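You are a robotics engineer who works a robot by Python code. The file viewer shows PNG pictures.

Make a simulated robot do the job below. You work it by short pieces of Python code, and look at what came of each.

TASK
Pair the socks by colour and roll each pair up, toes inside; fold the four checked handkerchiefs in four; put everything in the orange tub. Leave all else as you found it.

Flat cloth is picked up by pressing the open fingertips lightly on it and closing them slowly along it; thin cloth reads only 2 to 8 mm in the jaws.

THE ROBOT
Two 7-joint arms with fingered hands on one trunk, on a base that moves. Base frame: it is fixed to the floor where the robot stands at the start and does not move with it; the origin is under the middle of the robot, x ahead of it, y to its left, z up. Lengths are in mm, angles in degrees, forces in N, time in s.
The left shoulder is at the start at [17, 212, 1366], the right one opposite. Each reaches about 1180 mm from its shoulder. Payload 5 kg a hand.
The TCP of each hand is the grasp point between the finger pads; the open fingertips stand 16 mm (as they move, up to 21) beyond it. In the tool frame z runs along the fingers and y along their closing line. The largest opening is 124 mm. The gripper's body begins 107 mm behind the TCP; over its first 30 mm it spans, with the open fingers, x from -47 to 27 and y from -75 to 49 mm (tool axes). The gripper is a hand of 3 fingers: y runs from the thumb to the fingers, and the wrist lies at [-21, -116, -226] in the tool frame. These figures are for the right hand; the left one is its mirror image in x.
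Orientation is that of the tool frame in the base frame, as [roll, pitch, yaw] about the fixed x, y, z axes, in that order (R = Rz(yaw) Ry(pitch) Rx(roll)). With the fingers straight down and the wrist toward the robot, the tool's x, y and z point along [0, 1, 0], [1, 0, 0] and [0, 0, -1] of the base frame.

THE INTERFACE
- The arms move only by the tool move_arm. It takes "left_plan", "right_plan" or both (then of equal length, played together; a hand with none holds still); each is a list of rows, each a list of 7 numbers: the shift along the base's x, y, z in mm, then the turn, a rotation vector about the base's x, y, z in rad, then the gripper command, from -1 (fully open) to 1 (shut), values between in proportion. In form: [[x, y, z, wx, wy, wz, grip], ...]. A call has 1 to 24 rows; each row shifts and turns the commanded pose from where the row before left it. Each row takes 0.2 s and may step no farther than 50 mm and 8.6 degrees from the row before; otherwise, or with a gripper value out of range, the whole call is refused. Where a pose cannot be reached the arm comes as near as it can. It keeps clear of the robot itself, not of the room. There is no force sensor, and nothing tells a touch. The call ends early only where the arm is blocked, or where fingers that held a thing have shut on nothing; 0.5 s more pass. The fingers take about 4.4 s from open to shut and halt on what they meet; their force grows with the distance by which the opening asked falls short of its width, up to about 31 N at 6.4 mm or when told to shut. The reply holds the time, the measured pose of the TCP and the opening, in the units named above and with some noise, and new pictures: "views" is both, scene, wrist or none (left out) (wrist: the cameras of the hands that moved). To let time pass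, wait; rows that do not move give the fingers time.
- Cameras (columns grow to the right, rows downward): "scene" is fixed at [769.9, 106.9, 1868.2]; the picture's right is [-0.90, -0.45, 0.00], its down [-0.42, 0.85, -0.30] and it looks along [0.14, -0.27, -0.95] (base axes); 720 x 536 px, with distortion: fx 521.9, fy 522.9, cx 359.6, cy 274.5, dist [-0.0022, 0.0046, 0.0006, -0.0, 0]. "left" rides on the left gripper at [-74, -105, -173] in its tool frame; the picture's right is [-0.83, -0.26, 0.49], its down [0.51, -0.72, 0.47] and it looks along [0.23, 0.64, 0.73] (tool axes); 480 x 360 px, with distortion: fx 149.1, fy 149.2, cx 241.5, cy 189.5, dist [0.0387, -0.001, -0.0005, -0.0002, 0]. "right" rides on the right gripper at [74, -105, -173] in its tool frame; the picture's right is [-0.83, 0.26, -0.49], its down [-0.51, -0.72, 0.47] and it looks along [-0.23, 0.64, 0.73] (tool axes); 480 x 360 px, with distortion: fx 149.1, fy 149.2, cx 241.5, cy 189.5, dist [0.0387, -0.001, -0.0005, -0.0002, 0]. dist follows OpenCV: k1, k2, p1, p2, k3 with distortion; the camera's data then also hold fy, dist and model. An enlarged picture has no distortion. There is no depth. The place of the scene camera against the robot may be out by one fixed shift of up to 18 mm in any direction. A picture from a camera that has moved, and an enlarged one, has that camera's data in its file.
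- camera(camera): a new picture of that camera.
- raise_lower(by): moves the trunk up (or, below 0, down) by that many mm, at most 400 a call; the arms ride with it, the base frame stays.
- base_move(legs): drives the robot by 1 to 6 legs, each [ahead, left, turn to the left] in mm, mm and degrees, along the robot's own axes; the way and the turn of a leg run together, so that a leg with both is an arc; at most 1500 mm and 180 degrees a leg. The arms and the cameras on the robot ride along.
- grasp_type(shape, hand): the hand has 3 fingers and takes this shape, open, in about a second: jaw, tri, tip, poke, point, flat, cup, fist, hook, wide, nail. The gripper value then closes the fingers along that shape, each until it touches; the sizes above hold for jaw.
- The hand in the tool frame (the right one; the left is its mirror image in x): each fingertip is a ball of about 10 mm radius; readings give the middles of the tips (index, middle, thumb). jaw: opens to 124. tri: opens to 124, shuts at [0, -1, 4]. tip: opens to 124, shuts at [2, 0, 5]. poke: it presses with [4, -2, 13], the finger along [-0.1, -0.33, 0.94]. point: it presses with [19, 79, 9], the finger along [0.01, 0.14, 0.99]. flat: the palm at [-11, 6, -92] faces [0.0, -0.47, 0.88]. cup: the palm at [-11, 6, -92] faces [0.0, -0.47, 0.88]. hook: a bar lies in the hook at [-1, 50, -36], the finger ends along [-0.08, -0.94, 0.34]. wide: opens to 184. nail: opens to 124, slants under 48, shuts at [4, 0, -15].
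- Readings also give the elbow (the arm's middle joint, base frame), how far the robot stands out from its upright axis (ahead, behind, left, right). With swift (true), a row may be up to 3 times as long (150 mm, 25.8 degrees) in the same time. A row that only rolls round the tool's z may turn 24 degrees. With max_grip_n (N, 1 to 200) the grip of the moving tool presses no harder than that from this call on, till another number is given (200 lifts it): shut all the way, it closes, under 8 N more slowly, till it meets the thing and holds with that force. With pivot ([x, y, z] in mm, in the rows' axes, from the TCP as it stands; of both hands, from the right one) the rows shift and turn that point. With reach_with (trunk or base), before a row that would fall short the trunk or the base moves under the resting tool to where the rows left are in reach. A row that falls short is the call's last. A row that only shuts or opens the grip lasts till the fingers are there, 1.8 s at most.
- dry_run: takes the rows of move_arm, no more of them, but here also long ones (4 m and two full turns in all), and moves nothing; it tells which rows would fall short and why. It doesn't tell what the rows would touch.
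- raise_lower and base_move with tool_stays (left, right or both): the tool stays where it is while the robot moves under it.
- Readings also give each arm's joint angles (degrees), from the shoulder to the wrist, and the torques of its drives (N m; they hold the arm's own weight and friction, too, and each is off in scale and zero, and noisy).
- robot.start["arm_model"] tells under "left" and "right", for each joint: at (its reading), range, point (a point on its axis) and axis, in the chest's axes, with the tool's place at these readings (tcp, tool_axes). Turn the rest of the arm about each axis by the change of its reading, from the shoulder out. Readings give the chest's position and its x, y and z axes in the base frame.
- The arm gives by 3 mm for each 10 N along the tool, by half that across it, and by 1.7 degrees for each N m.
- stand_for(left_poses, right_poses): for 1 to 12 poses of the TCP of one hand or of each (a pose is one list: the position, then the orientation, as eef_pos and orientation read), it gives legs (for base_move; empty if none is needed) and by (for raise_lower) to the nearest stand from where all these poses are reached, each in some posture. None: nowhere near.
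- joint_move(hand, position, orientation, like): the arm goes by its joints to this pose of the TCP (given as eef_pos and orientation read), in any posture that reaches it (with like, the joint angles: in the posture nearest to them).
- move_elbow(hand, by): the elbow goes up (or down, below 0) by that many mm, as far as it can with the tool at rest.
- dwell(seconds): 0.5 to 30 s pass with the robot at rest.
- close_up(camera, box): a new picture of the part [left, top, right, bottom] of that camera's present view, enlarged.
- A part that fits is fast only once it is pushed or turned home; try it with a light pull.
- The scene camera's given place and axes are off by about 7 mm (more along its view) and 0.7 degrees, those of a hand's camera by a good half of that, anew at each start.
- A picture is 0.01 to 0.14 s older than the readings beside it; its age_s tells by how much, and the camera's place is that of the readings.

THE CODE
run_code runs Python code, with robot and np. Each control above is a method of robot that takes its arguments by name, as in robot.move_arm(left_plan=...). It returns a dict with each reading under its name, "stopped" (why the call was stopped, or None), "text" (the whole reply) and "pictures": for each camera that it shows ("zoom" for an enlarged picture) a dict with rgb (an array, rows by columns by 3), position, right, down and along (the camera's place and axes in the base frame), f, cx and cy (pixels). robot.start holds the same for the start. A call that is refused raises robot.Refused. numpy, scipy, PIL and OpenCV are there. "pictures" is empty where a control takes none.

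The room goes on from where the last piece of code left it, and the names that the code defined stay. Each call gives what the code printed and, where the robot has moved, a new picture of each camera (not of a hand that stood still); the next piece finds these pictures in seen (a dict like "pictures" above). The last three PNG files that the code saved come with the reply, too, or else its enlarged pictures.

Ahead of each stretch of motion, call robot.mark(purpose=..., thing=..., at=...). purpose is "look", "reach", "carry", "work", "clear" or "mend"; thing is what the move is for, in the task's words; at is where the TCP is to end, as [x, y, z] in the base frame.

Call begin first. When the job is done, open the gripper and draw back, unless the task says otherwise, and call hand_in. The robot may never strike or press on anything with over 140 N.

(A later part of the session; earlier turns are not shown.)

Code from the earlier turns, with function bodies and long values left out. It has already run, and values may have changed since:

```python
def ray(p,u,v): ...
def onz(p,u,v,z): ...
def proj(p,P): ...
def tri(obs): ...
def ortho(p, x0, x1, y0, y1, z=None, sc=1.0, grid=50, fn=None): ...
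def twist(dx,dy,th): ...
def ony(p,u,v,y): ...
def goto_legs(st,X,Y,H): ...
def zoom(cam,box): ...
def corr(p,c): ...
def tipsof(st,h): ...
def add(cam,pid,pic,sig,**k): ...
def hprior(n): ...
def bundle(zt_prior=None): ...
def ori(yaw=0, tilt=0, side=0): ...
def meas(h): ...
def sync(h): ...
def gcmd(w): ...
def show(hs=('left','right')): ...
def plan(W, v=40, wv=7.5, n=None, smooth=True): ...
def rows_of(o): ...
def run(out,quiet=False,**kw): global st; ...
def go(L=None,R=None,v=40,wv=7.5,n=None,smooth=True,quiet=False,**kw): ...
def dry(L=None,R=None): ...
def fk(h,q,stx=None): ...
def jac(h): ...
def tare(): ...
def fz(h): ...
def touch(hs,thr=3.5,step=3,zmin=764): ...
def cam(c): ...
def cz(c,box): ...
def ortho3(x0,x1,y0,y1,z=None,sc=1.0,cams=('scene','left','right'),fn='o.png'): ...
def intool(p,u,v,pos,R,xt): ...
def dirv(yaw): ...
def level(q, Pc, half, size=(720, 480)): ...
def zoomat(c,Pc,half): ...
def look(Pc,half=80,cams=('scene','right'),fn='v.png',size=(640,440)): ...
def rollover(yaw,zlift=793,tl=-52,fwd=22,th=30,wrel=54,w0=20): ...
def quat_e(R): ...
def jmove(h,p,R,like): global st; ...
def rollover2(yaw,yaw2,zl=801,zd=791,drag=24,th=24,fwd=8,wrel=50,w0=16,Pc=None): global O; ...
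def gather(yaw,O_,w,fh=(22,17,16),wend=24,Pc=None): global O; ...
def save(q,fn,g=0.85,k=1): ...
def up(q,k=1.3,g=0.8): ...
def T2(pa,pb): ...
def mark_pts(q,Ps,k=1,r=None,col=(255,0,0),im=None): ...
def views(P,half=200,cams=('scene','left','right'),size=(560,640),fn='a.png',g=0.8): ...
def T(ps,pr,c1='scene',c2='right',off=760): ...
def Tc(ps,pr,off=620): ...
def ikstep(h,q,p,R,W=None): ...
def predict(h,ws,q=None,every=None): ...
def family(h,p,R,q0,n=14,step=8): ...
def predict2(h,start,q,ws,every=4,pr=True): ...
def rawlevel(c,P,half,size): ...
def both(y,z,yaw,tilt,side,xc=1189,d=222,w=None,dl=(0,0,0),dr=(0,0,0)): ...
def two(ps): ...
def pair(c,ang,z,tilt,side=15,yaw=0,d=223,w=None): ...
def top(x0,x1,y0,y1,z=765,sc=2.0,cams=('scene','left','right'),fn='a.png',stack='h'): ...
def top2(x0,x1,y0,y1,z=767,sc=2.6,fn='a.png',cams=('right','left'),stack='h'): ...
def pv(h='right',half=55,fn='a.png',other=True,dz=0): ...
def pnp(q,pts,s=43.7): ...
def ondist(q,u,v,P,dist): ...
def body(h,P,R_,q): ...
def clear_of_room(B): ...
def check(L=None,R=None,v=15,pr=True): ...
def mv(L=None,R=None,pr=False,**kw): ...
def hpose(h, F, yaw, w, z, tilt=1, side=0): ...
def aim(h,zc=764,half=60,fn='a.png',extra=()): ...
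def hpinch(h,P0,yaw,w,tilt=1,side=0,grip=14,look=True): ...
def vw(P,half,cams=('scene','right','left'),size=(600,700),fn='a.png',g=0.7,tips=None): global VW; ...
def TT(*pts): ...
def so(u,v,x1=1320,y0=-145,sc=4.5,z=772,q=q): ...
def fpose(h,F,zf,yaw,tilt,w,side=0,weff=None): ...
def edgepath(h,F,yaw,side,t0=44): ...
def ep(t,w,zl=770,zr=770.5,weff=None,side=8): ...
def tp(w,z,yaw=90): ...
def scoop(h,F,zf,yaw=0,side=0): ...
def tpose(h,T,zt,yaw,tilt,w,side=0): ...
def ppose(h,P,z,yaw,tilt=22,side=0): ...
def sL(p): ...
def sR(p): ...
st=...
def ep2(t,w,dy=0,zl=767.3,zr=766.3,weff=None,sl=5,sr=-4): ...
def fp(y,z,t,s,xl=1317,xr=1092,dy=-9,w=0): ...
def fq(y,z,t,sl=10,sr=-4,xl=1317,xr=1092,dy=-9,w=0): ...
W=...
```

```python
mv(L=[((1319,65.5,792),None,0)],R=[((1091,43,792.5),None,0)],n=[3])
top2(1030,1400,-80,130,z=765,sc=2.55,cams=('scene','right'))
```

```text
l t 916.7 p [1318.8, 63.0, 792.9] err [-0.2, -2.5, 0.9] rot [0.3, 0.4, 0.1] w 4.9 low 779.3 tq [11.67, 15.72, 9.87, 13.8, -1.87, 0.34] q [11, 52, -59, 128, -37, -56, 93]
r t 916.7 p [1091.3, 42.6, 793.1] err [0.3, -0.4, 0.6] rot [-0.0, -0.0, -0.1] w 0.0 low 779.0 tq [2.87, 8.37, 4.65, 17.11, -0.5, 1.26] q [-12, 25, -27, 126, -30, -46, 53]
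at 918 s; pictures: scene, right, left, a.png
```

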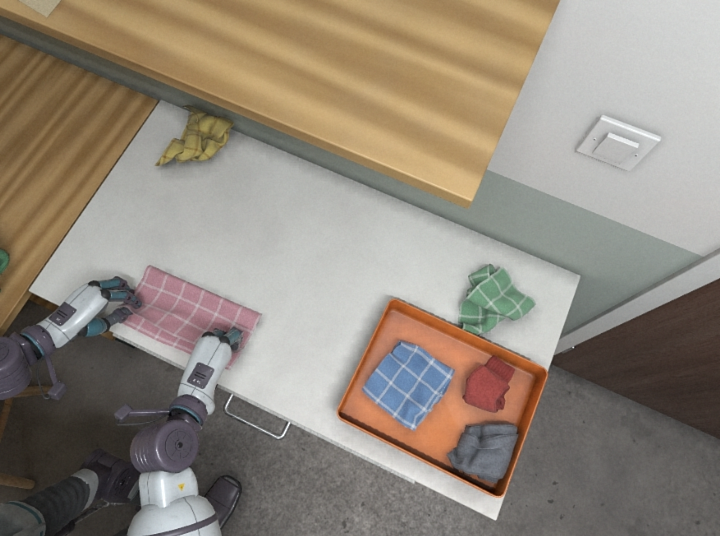

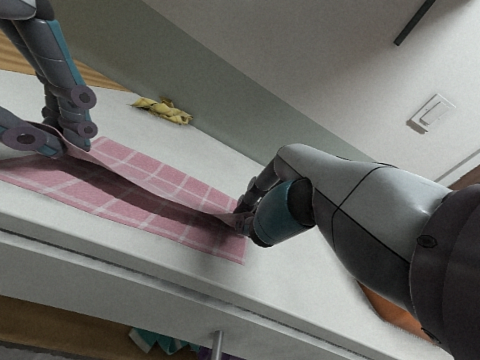

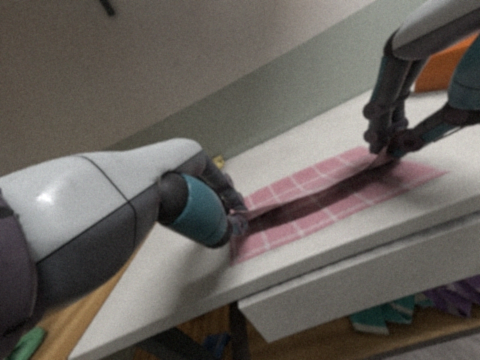

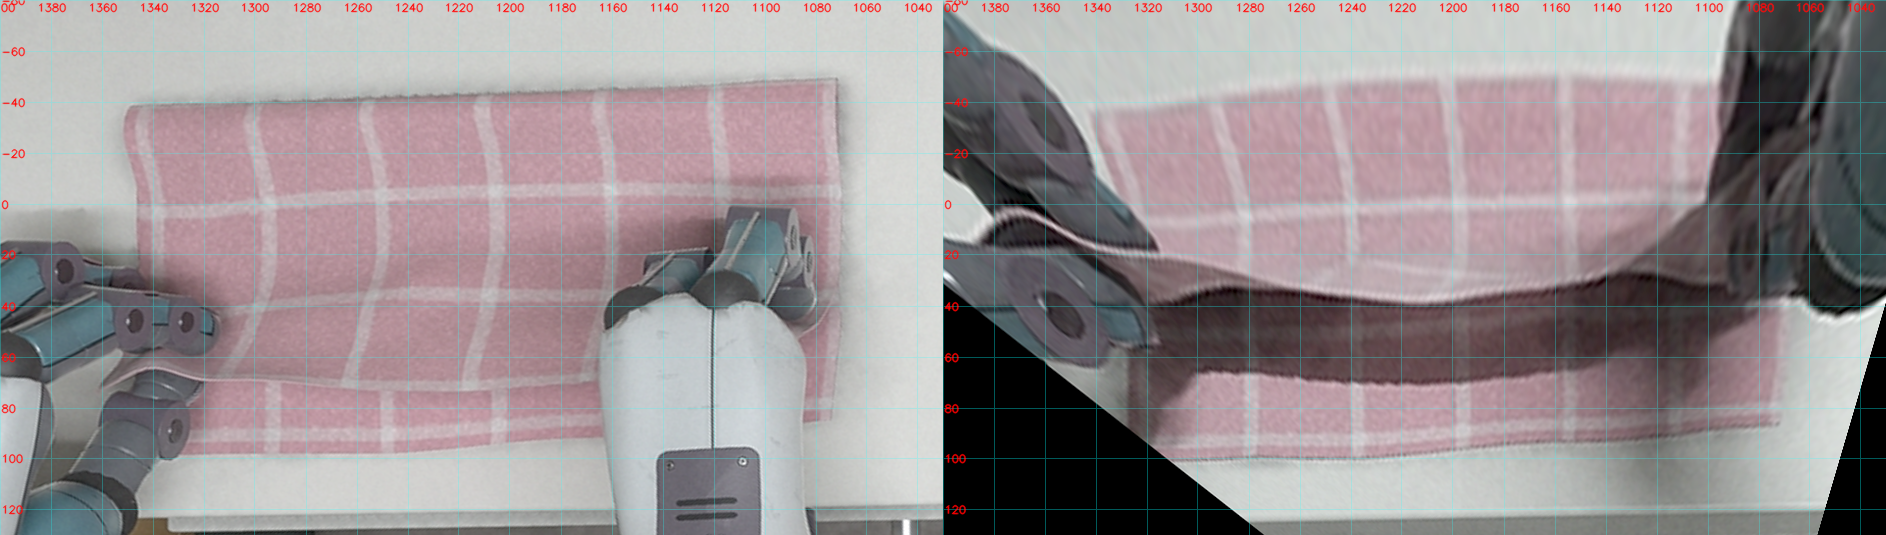

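```python
robot.mark(purpose='clear',thing='pink handkerchief',at=[1091,80,850])
mv(L=[((1319,67.5,792),None,0),((1319,80,797),ori(0,18,10),26),((1320,97,803),ori(0,18,10),38),((1345,95,850),ori(-3,20,10),38)],R=[((1091,45,792.5),None,0),((1091,58,797.5),ori(0,18,-5),26),((1091,76,803),ori(0,18,-5),38),((1095,72,850),ori(6,18,-4),44)],n=[1,5,3,3],pr=True)
top2(1030,1400,-80,130,z=765,sc=2.55,cams=('scene','right'))
```

```text
l OK  end [11, 61, -59, 138, -29, -57, 90] margin [76, 75, 87, 6, 126, 55, 79] j6 -60.0 -56.0 step 4.9 err 0.0001 room 95
r OK  end [-9, 32, -30, 137, -16, -57, 45] margin [54, 49, 117, 7, 134, 58, 119] j6 -57.0 -45.0 step 3.9 err 0.0 room 97
arms apart 78 tcp dist 229..251 end 251
l t 921.5 p [1344.6, 92.7, 850.2] err [-0.4, -2.3, 0.2] rot [0.3, 0.4, 0.0] w 36.7 low 827.6 tq [10.28, 19.13, 8.94, 11.47, -1.65, 0.47] q [11, 61, -58, 138, -28, -57, 90]
r t 921.5 p [1095.2, 73.2, 850.7] err [0.2, 1.2, 0.7] rot [0.1, 0.0, -0.1] w 43.9 low 827.9 tq [2.34, 11.07, 5.31, 16.17, -0.44, 1.39] q [-9, 32, -30, 137, -16, -58, 45]
at 921 s; pictures: scene, right, left, a.png
```

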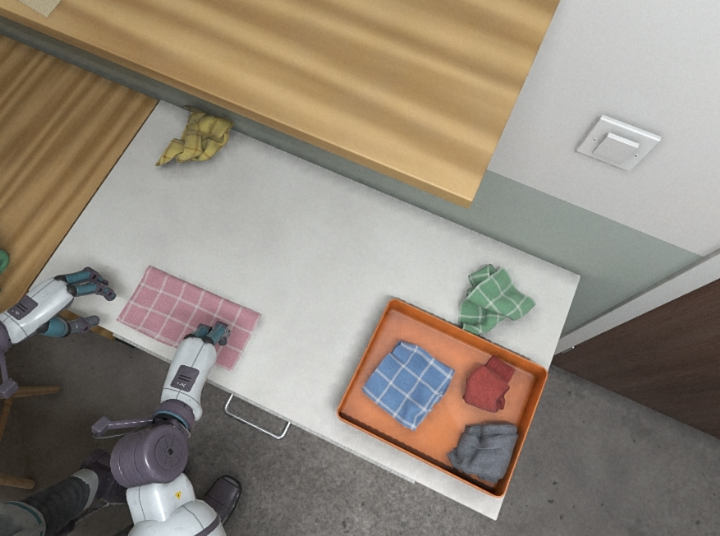

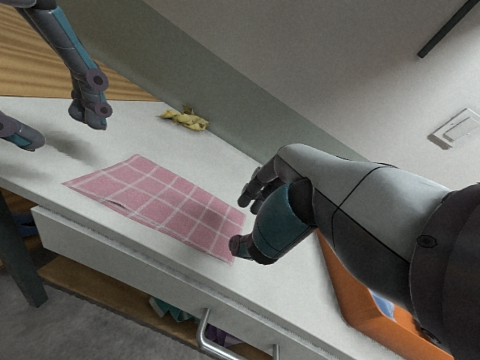

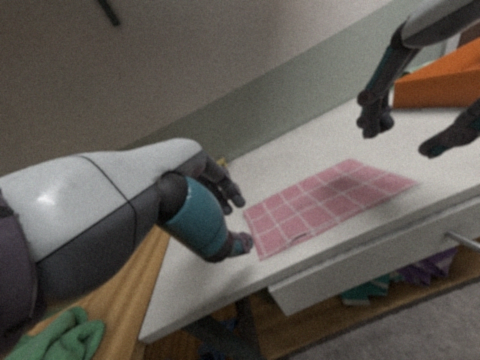

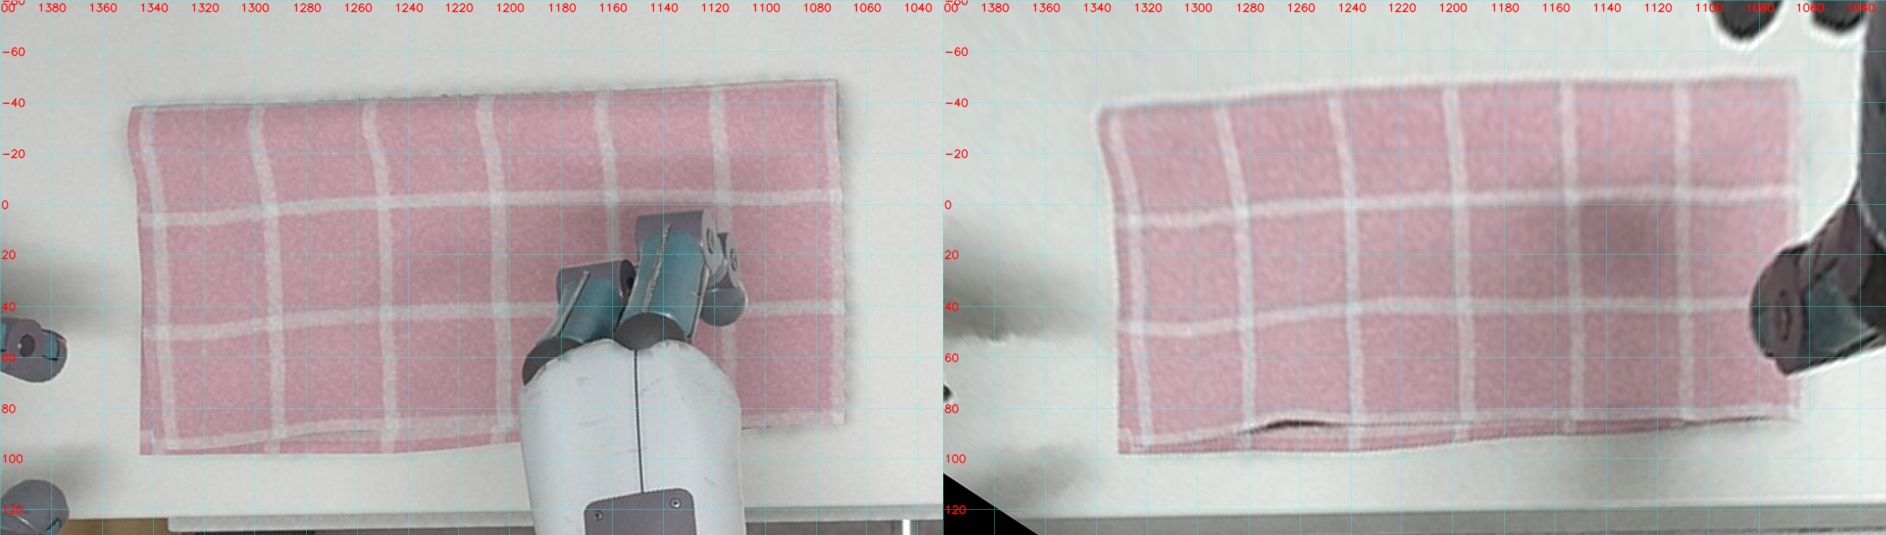

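```python
robot.mark(purpose='reach',thing='pink handkerchief',at=[1175,16,776])
R0=[((1135,35,850),ori(50,6,0),90),((1175.5,17,815),ori(92.3,.9,0),120),((1175.5,17,790),ori(92.3,.9,0),120)]
R1=[((1175.5,17,775.5),ori(92.3,.9,0),120),((1174,12,773.8),ori(46,.9,0),120),((1174,23,772.3),ori(0,.9,0),120)]
L0=[((1400,40,875),ori(-5,16,10),38),((1440,-30,890),ori(-5,14,10),38),((1450,-50,890),ori(-5,14,10),38)]
check(L=L0+[L0[-1]]*3,R=R0+R1)
mv(L=L0,R=R0,n=[9,7,2],quiet=True); tare()
go(R=R1[:1],n=[3]); print(fz('right'),tipsof(st,'right'))
top2(1030,1400,-80,130,z=765,sc=2.55,cams=('scene','right'))
```

```text
l OK  end [30, 71, -55, 127, 7, -42, 77] margin [77, 76, 88, 6, 135, 58, 82] j6 -57.0 -42.0 step 1.7 err 0.0001 room 154
r OK  end [11, 22, -43, 121, -11, -80, 49] margin [57, 45, 83, 7, 93, 35, 123] j6 -80.0 -52.0 step 4.9 err 0.0 room 76
arms apart 122 tcp dist 251..308 end 308
r t 926.6 p [1176.0, 17.0, 776.9] err [0.5, 0.0, 1.4] rot [0.2, -0.1, 0.1] w 115.2 low 762.5 tq [25.43, 10.55, 13.61, 10.8, 1.01, 1.0] q [42, 40, -63, 107, 71, -57, -43]
1.2 [[1243.71206806   29.5600963   773.02316878]
 [1247.5624536     4.29706384  773.58327763]
 [1107.21770179   14.33272121  772.49874152]]
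at 927 s; pictures: scene, right, left, a.png
```

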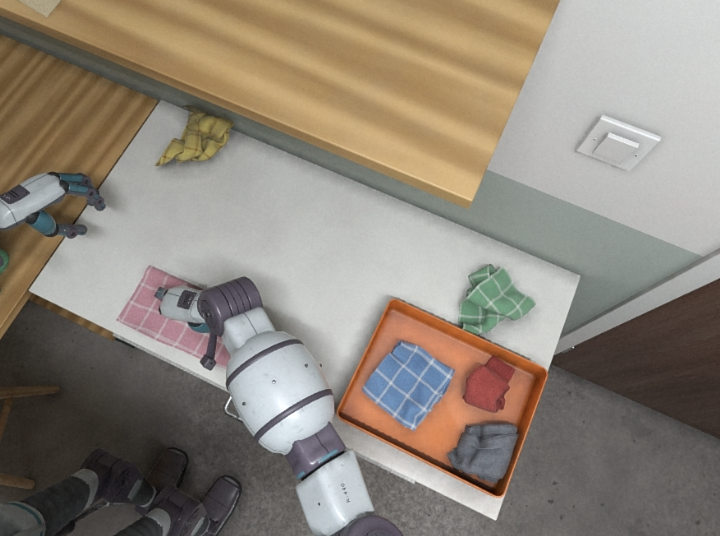

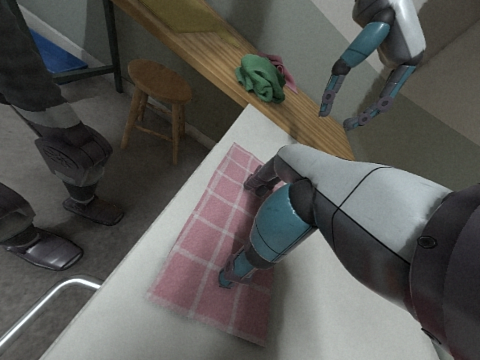

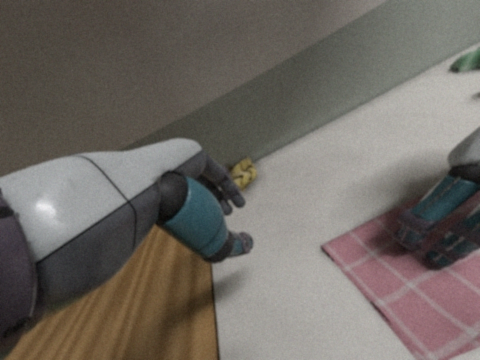

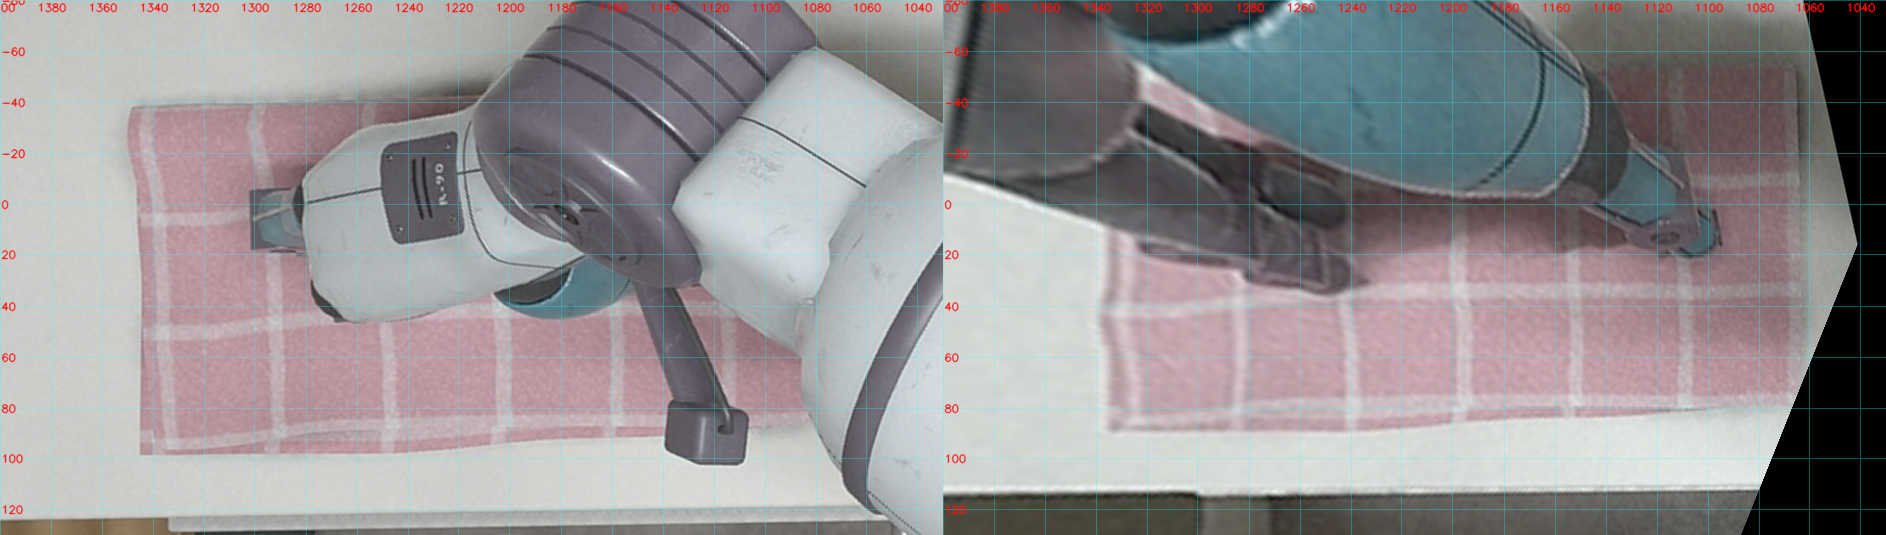

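```python
robot.mark(purpose='work',thing='pink handkerchief',at=[1174,24,772])
mv(R=[((1175.5,17,774.3),ori(92.3,.9,0),120),((1174,12,772.8),ori(46,.9,0),120),((1174,24,771.5),ori(-1,.9,0),120)],n=[1,9,9]); print(fz('right'),tipsof(st,'right'))
top2(1060,1320,-170,170,z=765,sc=2.4,cams=('scene','right','left'))
```

```text
r t 930.9 p [1174.5, 24.1, 773.4] err [0.5, 0.1, 1.9] rot [-0.2, -0.5, -0.0] w 114.1 low 759.7 tq [11.79, 3.93, 5.0, 14.39, -0.28, 0.46] q [10, 21, -42, 121, -12, -80, 48]
4.3 [[1183.04123828  -44.24483136  769.69307747]
 [1158.60746256  -45.60292035  770.31452619]
 [1175.75598545   94.2316703   769.75290228]]
at 931 s; pictures: scene, right, a.png
```

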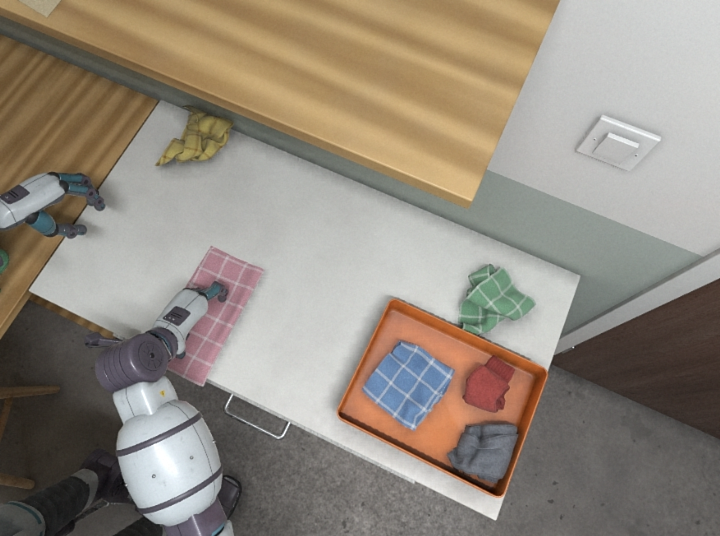

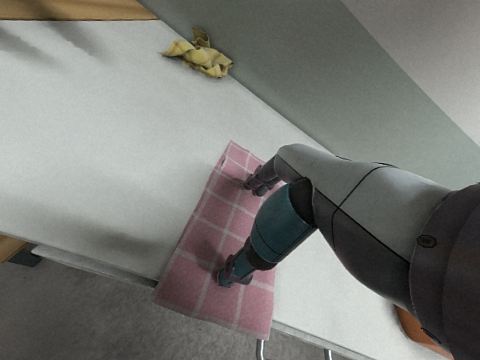

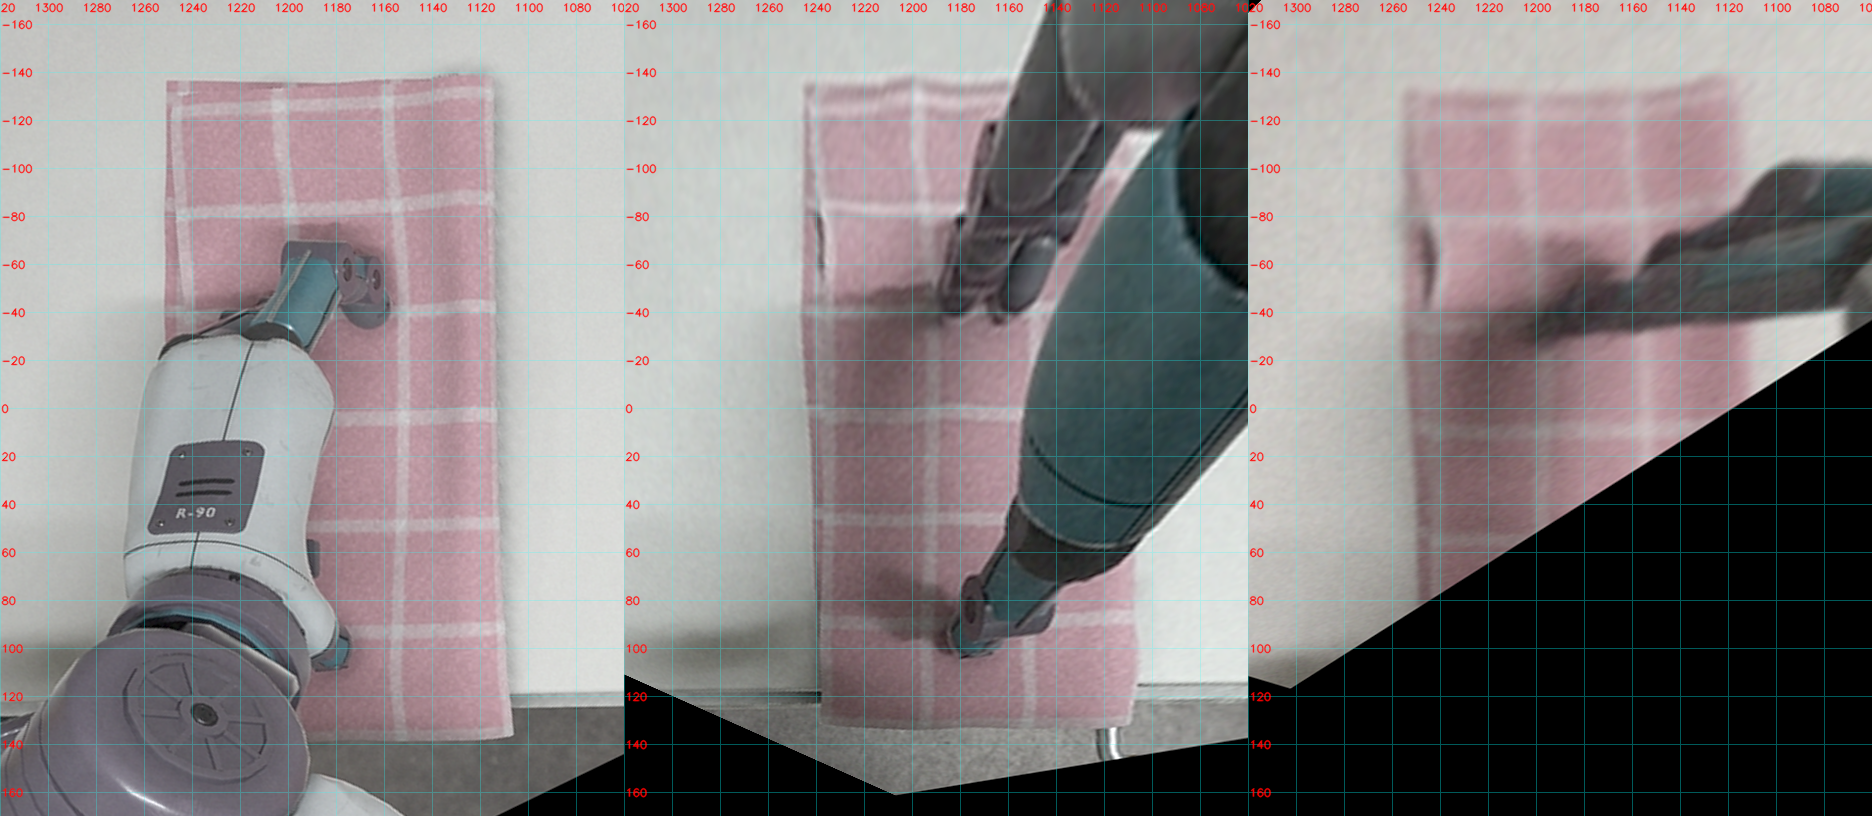

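```python
robot.mark(purpose='reach',thing='pink handkerchief',at=[1181,126,757])
mv(R=[((1174,27,805),ori(-1,3,0),112),fpose('right',(1176,60),825,0,24,70,0),fpose('right',(1177,108),790,0,47,38,0)],n=[3,7,7],quiet=True)
tare()
mv(R=[fpose('right',(1177,108),767,0,48,38,0)],n=[3],quiet=True); print(fz('right'))
S=scoop('right',(1177,109),767)
mv(R=S[:2],n=[4,3])
vw((1178,125,760),75,cams=('scene','right'),size=(900,750),fn='c.png')
```

```text
2.5
r t 938.3 p [1181.8, 124.5, 756.7] err [0.5, 0.0, 1.0] rot [0.1, -0.1, 0.4] w 14.4 low 731.4 tq [0.23, 5.9, 2.28, 14.53, -1.12, -0.51] q [2, 31, -69, 105, -98, -73, 109]
at 938 s; pictures: scene, right, c.png
```

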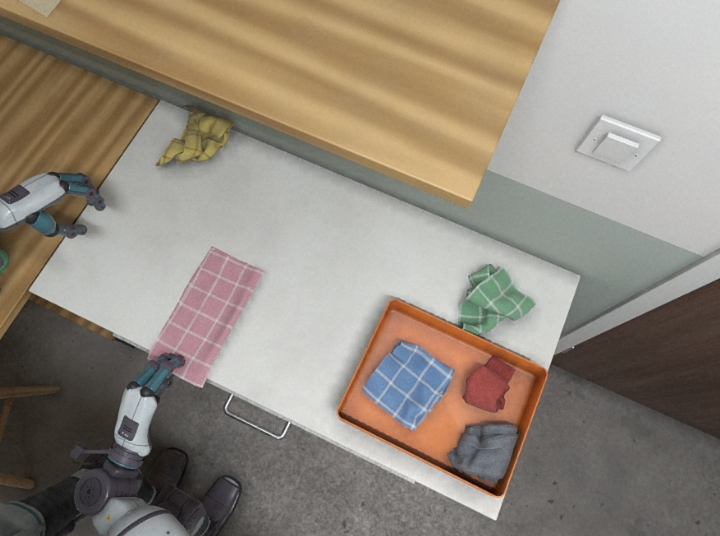

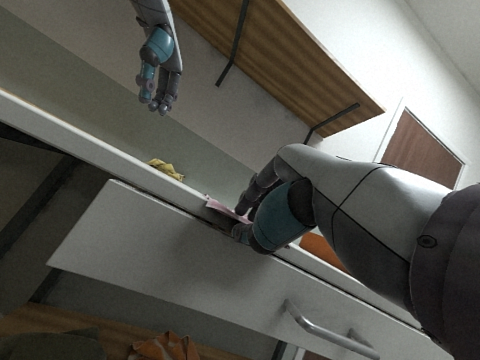

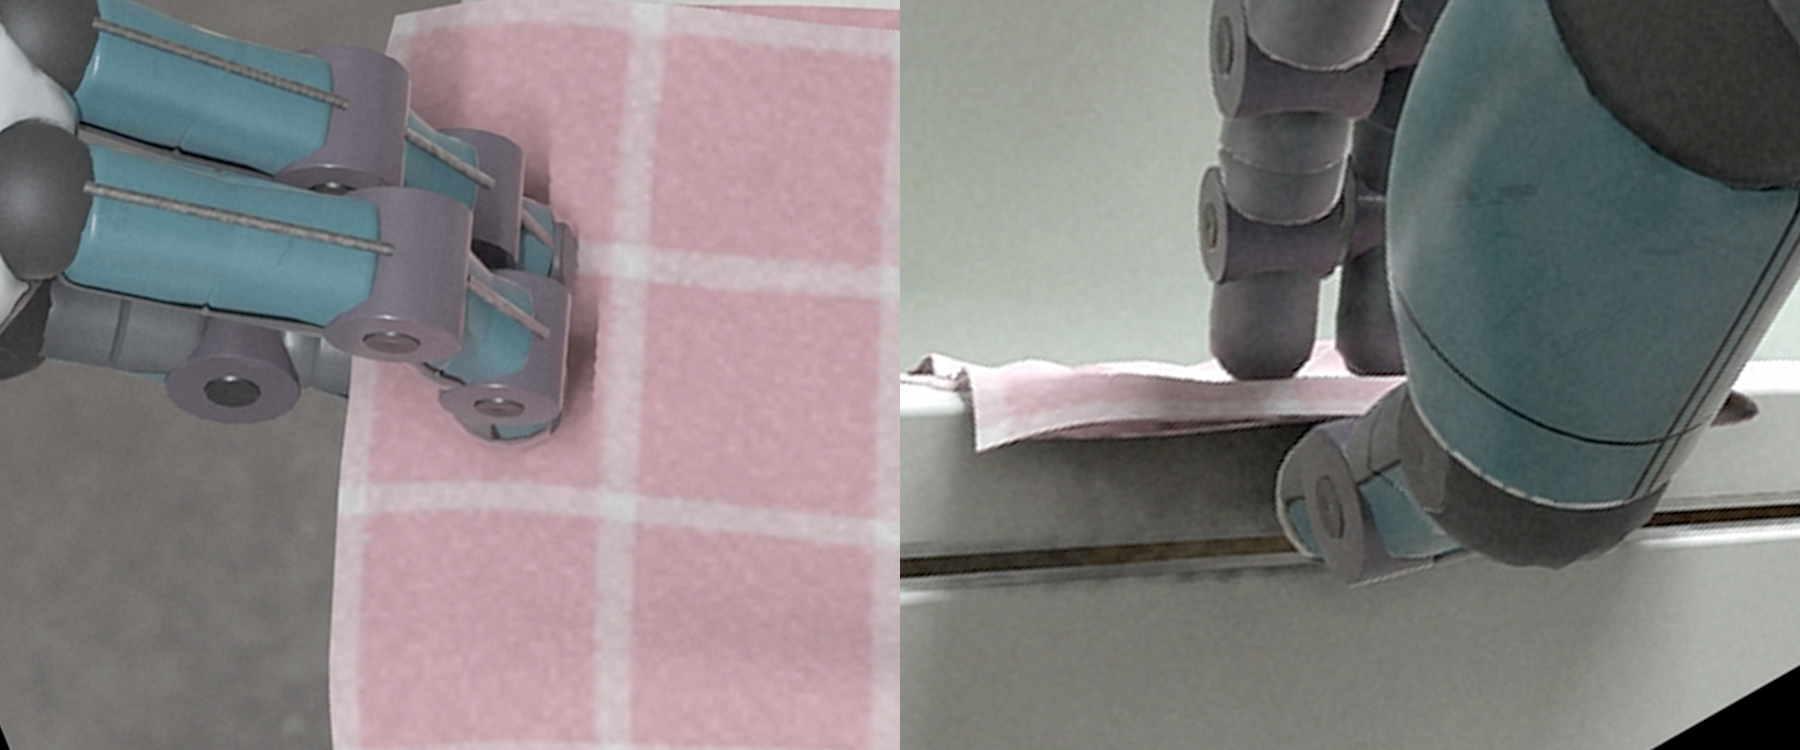

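```python
mv(R=S[2:],n=[3,3],max_grip_n=15)
robot.mark(purpose='work',thing='pink handkerchief',at=[1185,-107,793])
mv(R=[((1181,119,780),ori(0,36,0),0),((1181,92,814),ori(0,12,-2),0),((1182,46,838),ori(0,-2,-3),0),((1183,0,845),ori(0,-12,-3),0),((1184,-56,828),ori(0,-20,-3),0),((1185,-98,795),ori(0,-25,-2),0)],v=22,pr=True)
vw((1180,-80,780),90,cams=('scene','right','left'),fn='c.png')
top2(1080,1290,-170,40,z=768,sc=2.9,cams=('scene','right','left'))
```

```text
r t 940.0 p [1181.9, 123.3, 764.4] err [0.6, -0.0, 1.8] rot [-0.1, 0.1, 0.0] w 5.8 low 747.3 tq [-0.29, 5.81, 1.99, 13.93, -1.04, -0.39] q [2, 31, -68, 109, -92, -71, 104]
r OK  end [35, 16, -40, 98, 22, -96, 42] margin [67, 39, 79, 13, 72, 17, 68] j6 -98.0 -67.0 step 6.1 err 0.0 room 79
arms apart 123
r t 944.3 p [1186.0, -97.9, 795.7] err [1.0, 0.1, 0.7] rot [0.2, -0.3, -0.1] w 5.0 low 776.7 tq [28.76, 1.48, 9.55, 14.49, 0.02, 0.65] q [35, 16, -40, 98, 22, -96, 42]
at 945 s; pictures: scene, right, c.png, a.png
```

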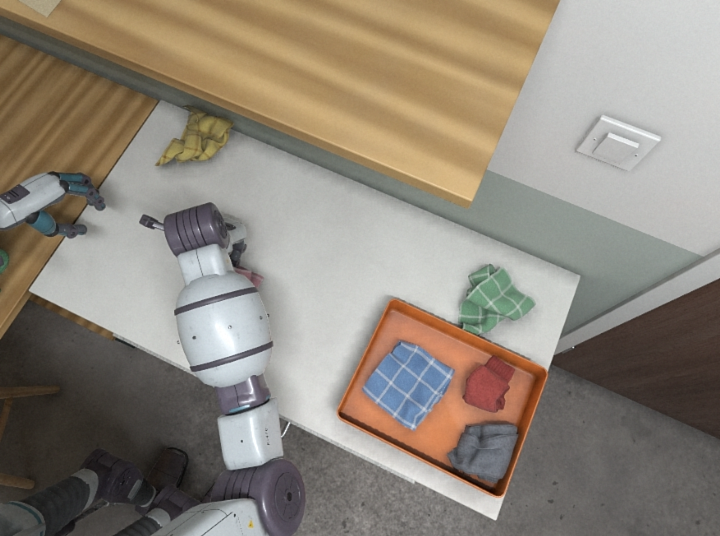

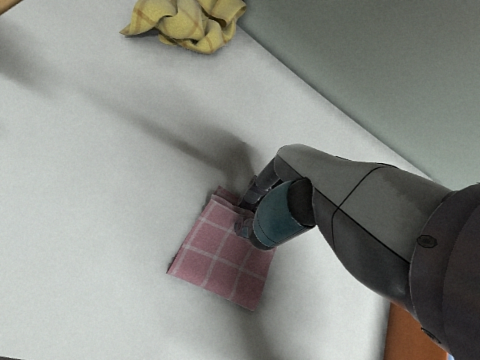

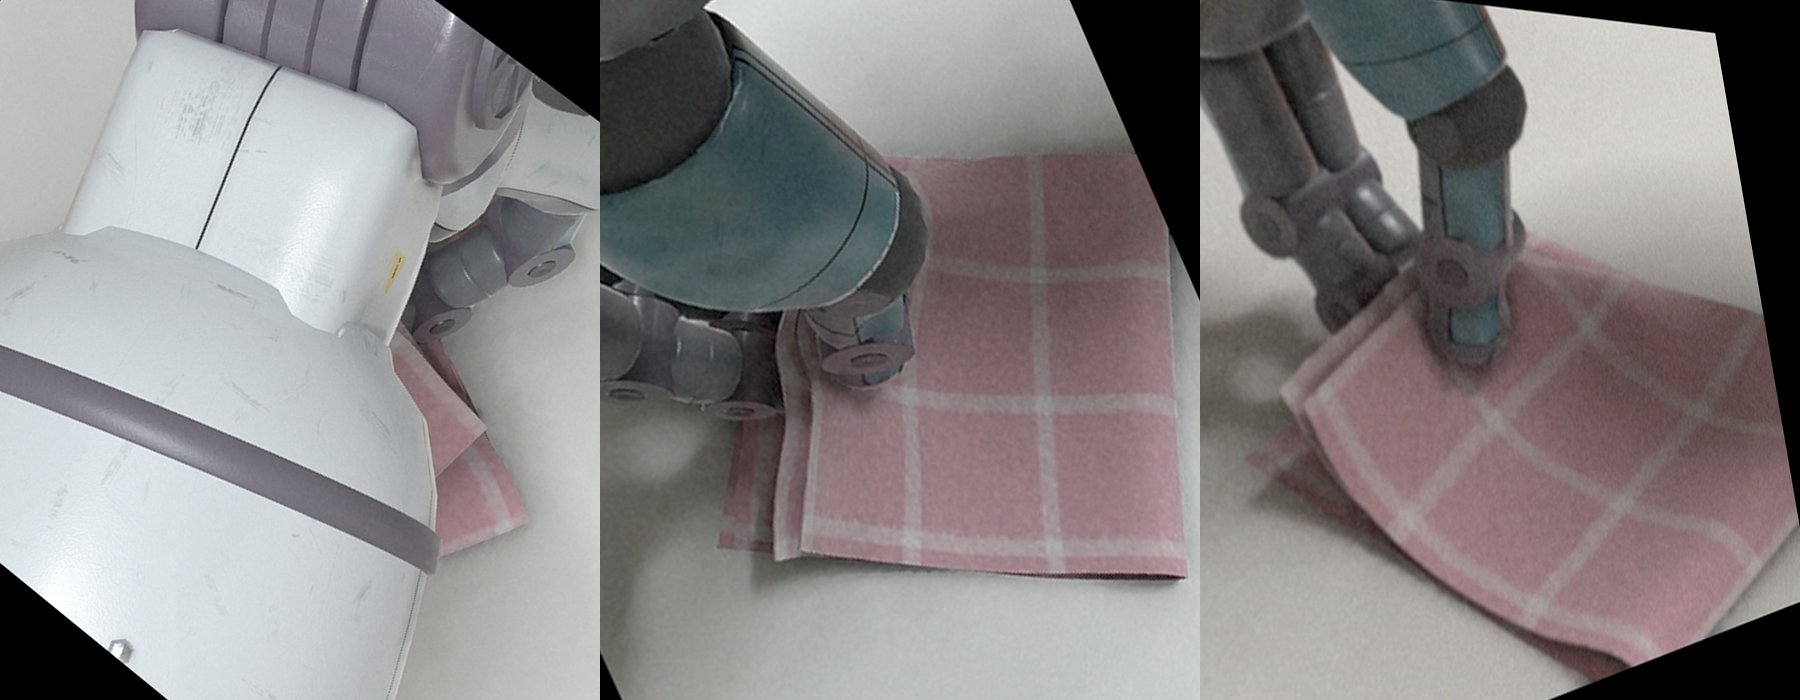

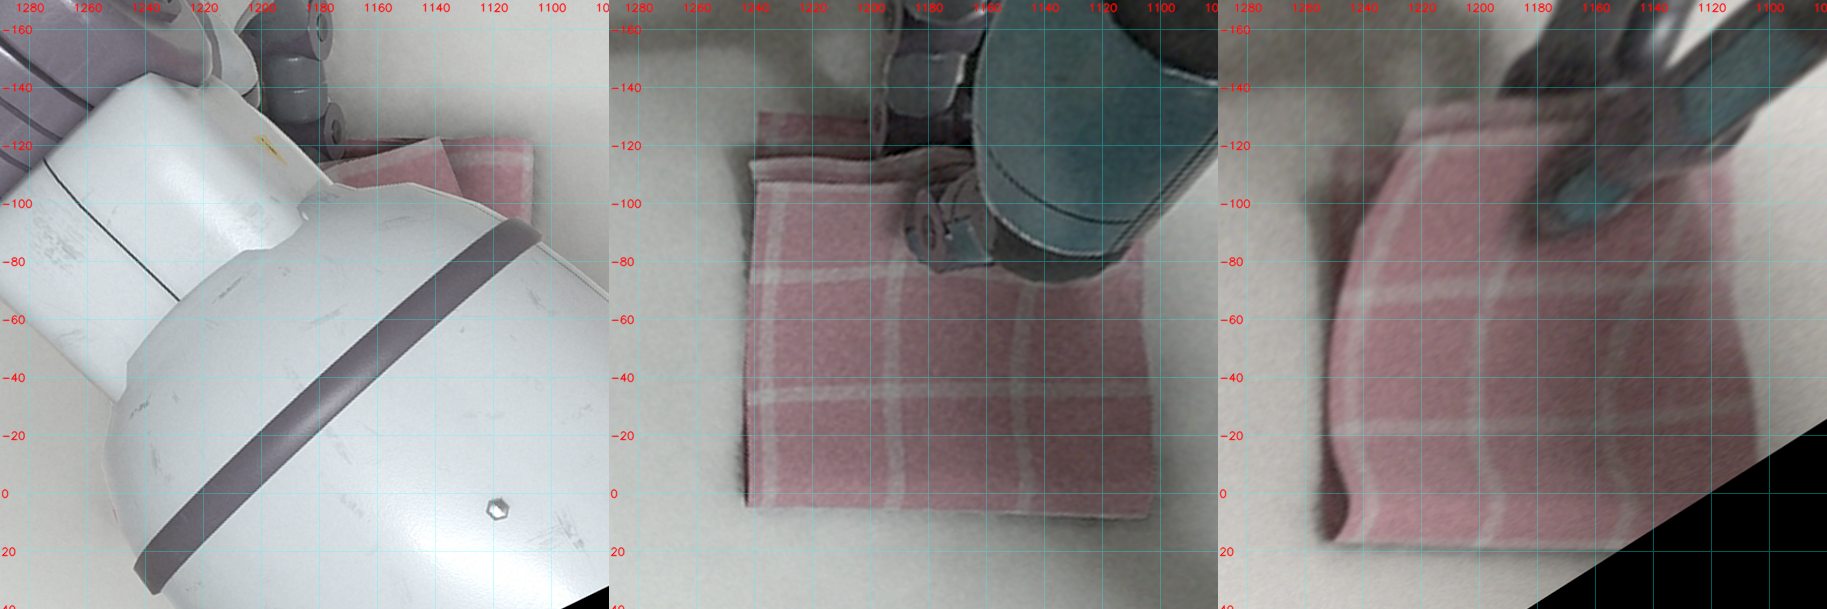

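```python
mv(R=[((1183,-101,793),ori(0,-25,-2),0)],n=[1],quiet=True)
robot.mark(purpose='clear',thing='pink handkerchief',at=[1175,-5,825])
mv(R=[((1183,-113,800),ori(0,-16,-2),26),((1182,-121,835),ori(0,-6,-2),38),((1176,-5,825),ori(0,-3,0),38)],n=[5,3,4])
vw((1175,-60,772),100,cams=('scene','right','left'),fn='c.png')
top2(1080,1290,-170,40,z=768,sc=2.9,cams=('scene','right','left'))
```

```text
r t 948.6 p [1176.9, -5.2, 825.5] err [0.9, -0.2, 0.5] rot [-0.1, -0.0, 0.1] w 39.2 low 808.3 tq [18.47, 3.61, 8.15, 14.6, -0.58, 0.82] q [22, 25, -47, 122, -1, -90, 52]
at 949 s; pictures: scene, right, c.png, a.png
```

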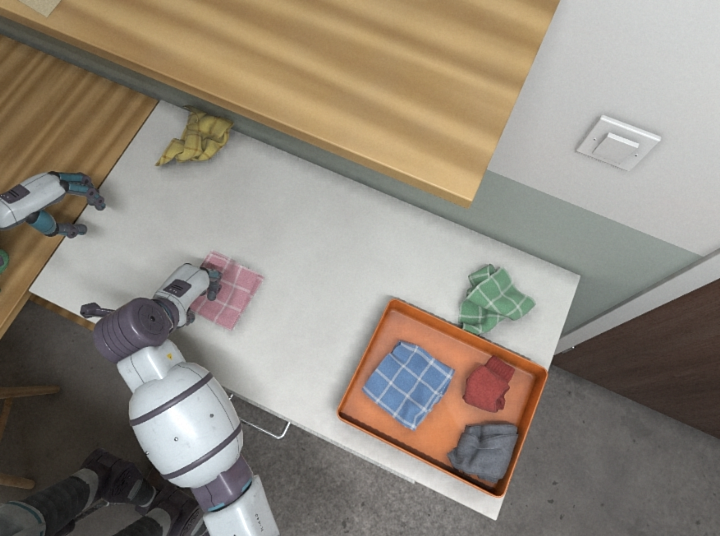

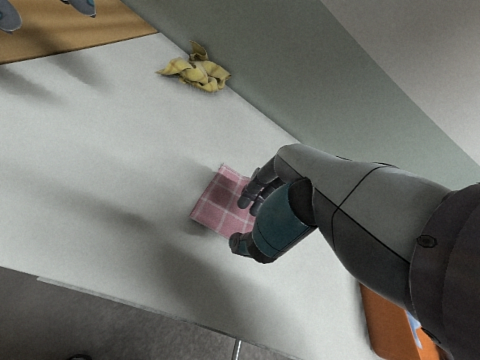

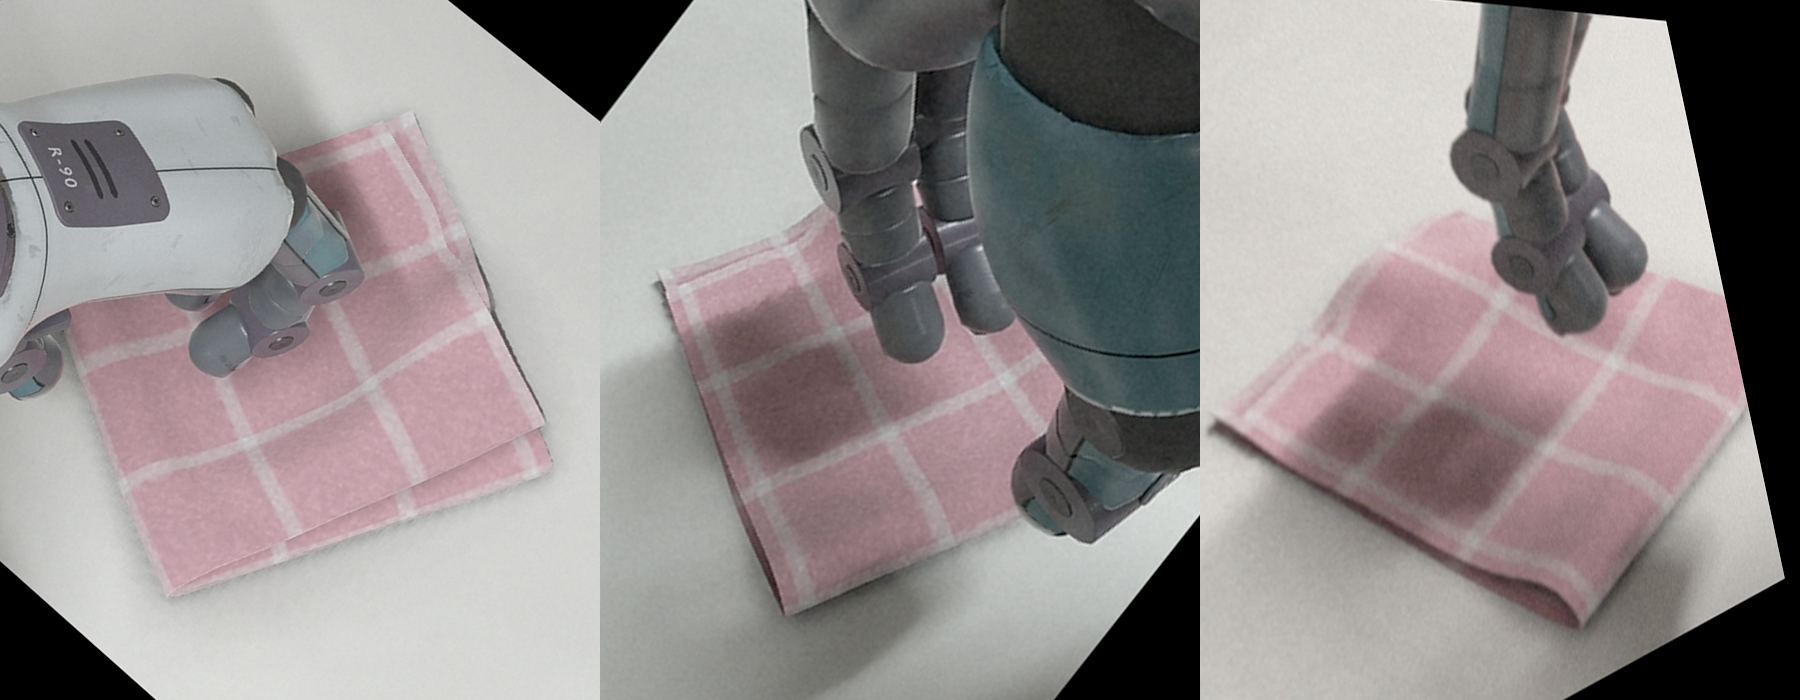

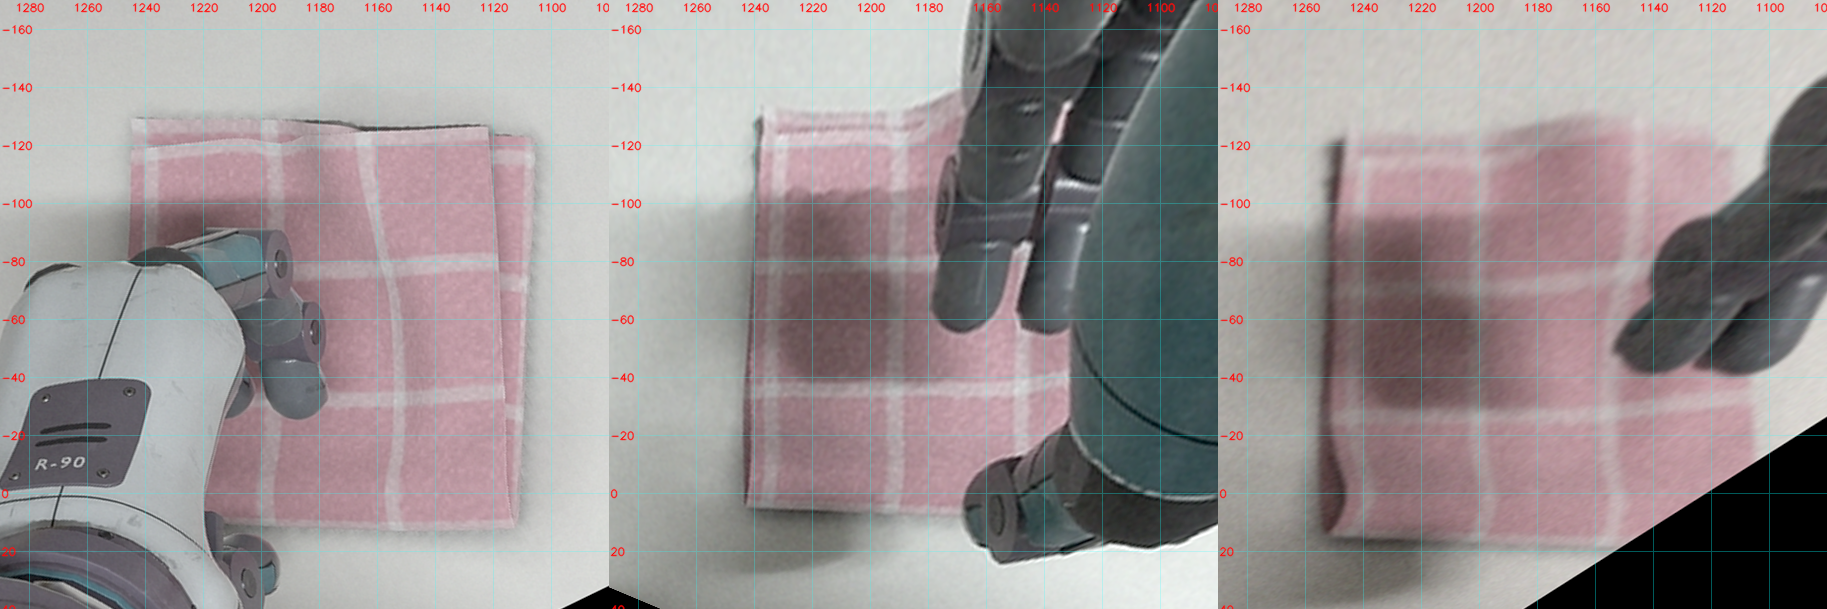

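```python
robot.mark(purpose='reach',thing='pink handkerchief',at=[1173,126,757])
mv(R=[fpose('right',(1169,-34),790,0,-3,38,0),fpose('right',(1169,-34),772,0,-3,38,0),fpose('right',(1169,25),770.5,0,-3,38,0),fpose('right',(1169,68),769.5,0,-2,38,0),fpose('right',(1169,90),768.5,0,24,38,0),fpose('right',(1169,109),767.6,0,49,38,0)],n=[2,3,4,3,5,5]); print(tipsof(st,'right'))
vw((1172,115,762),85,cams=('scene','right'),size=(900,750),fn='c.png')
```

```text
r t 953.4 p [1173.4, 132.6, 749.0] err [0.1, 0.5, 0.4] rot [0.0, -0.1, 0.1] w 39.4 low 714.3 tq [0.48, 6.29, 2.43, 15.57, -1.34, -0.29] q [-2, 31, -64, 110, -89, -67, 103]
[[1183.10902942  109.3549595   767.08847256]
 [1158.40564029  110.30283292  768.03931504]
 [1173.6116526   150.64795237  724.27599105]]
at 953 s; pictures: scene, right, c.png
```

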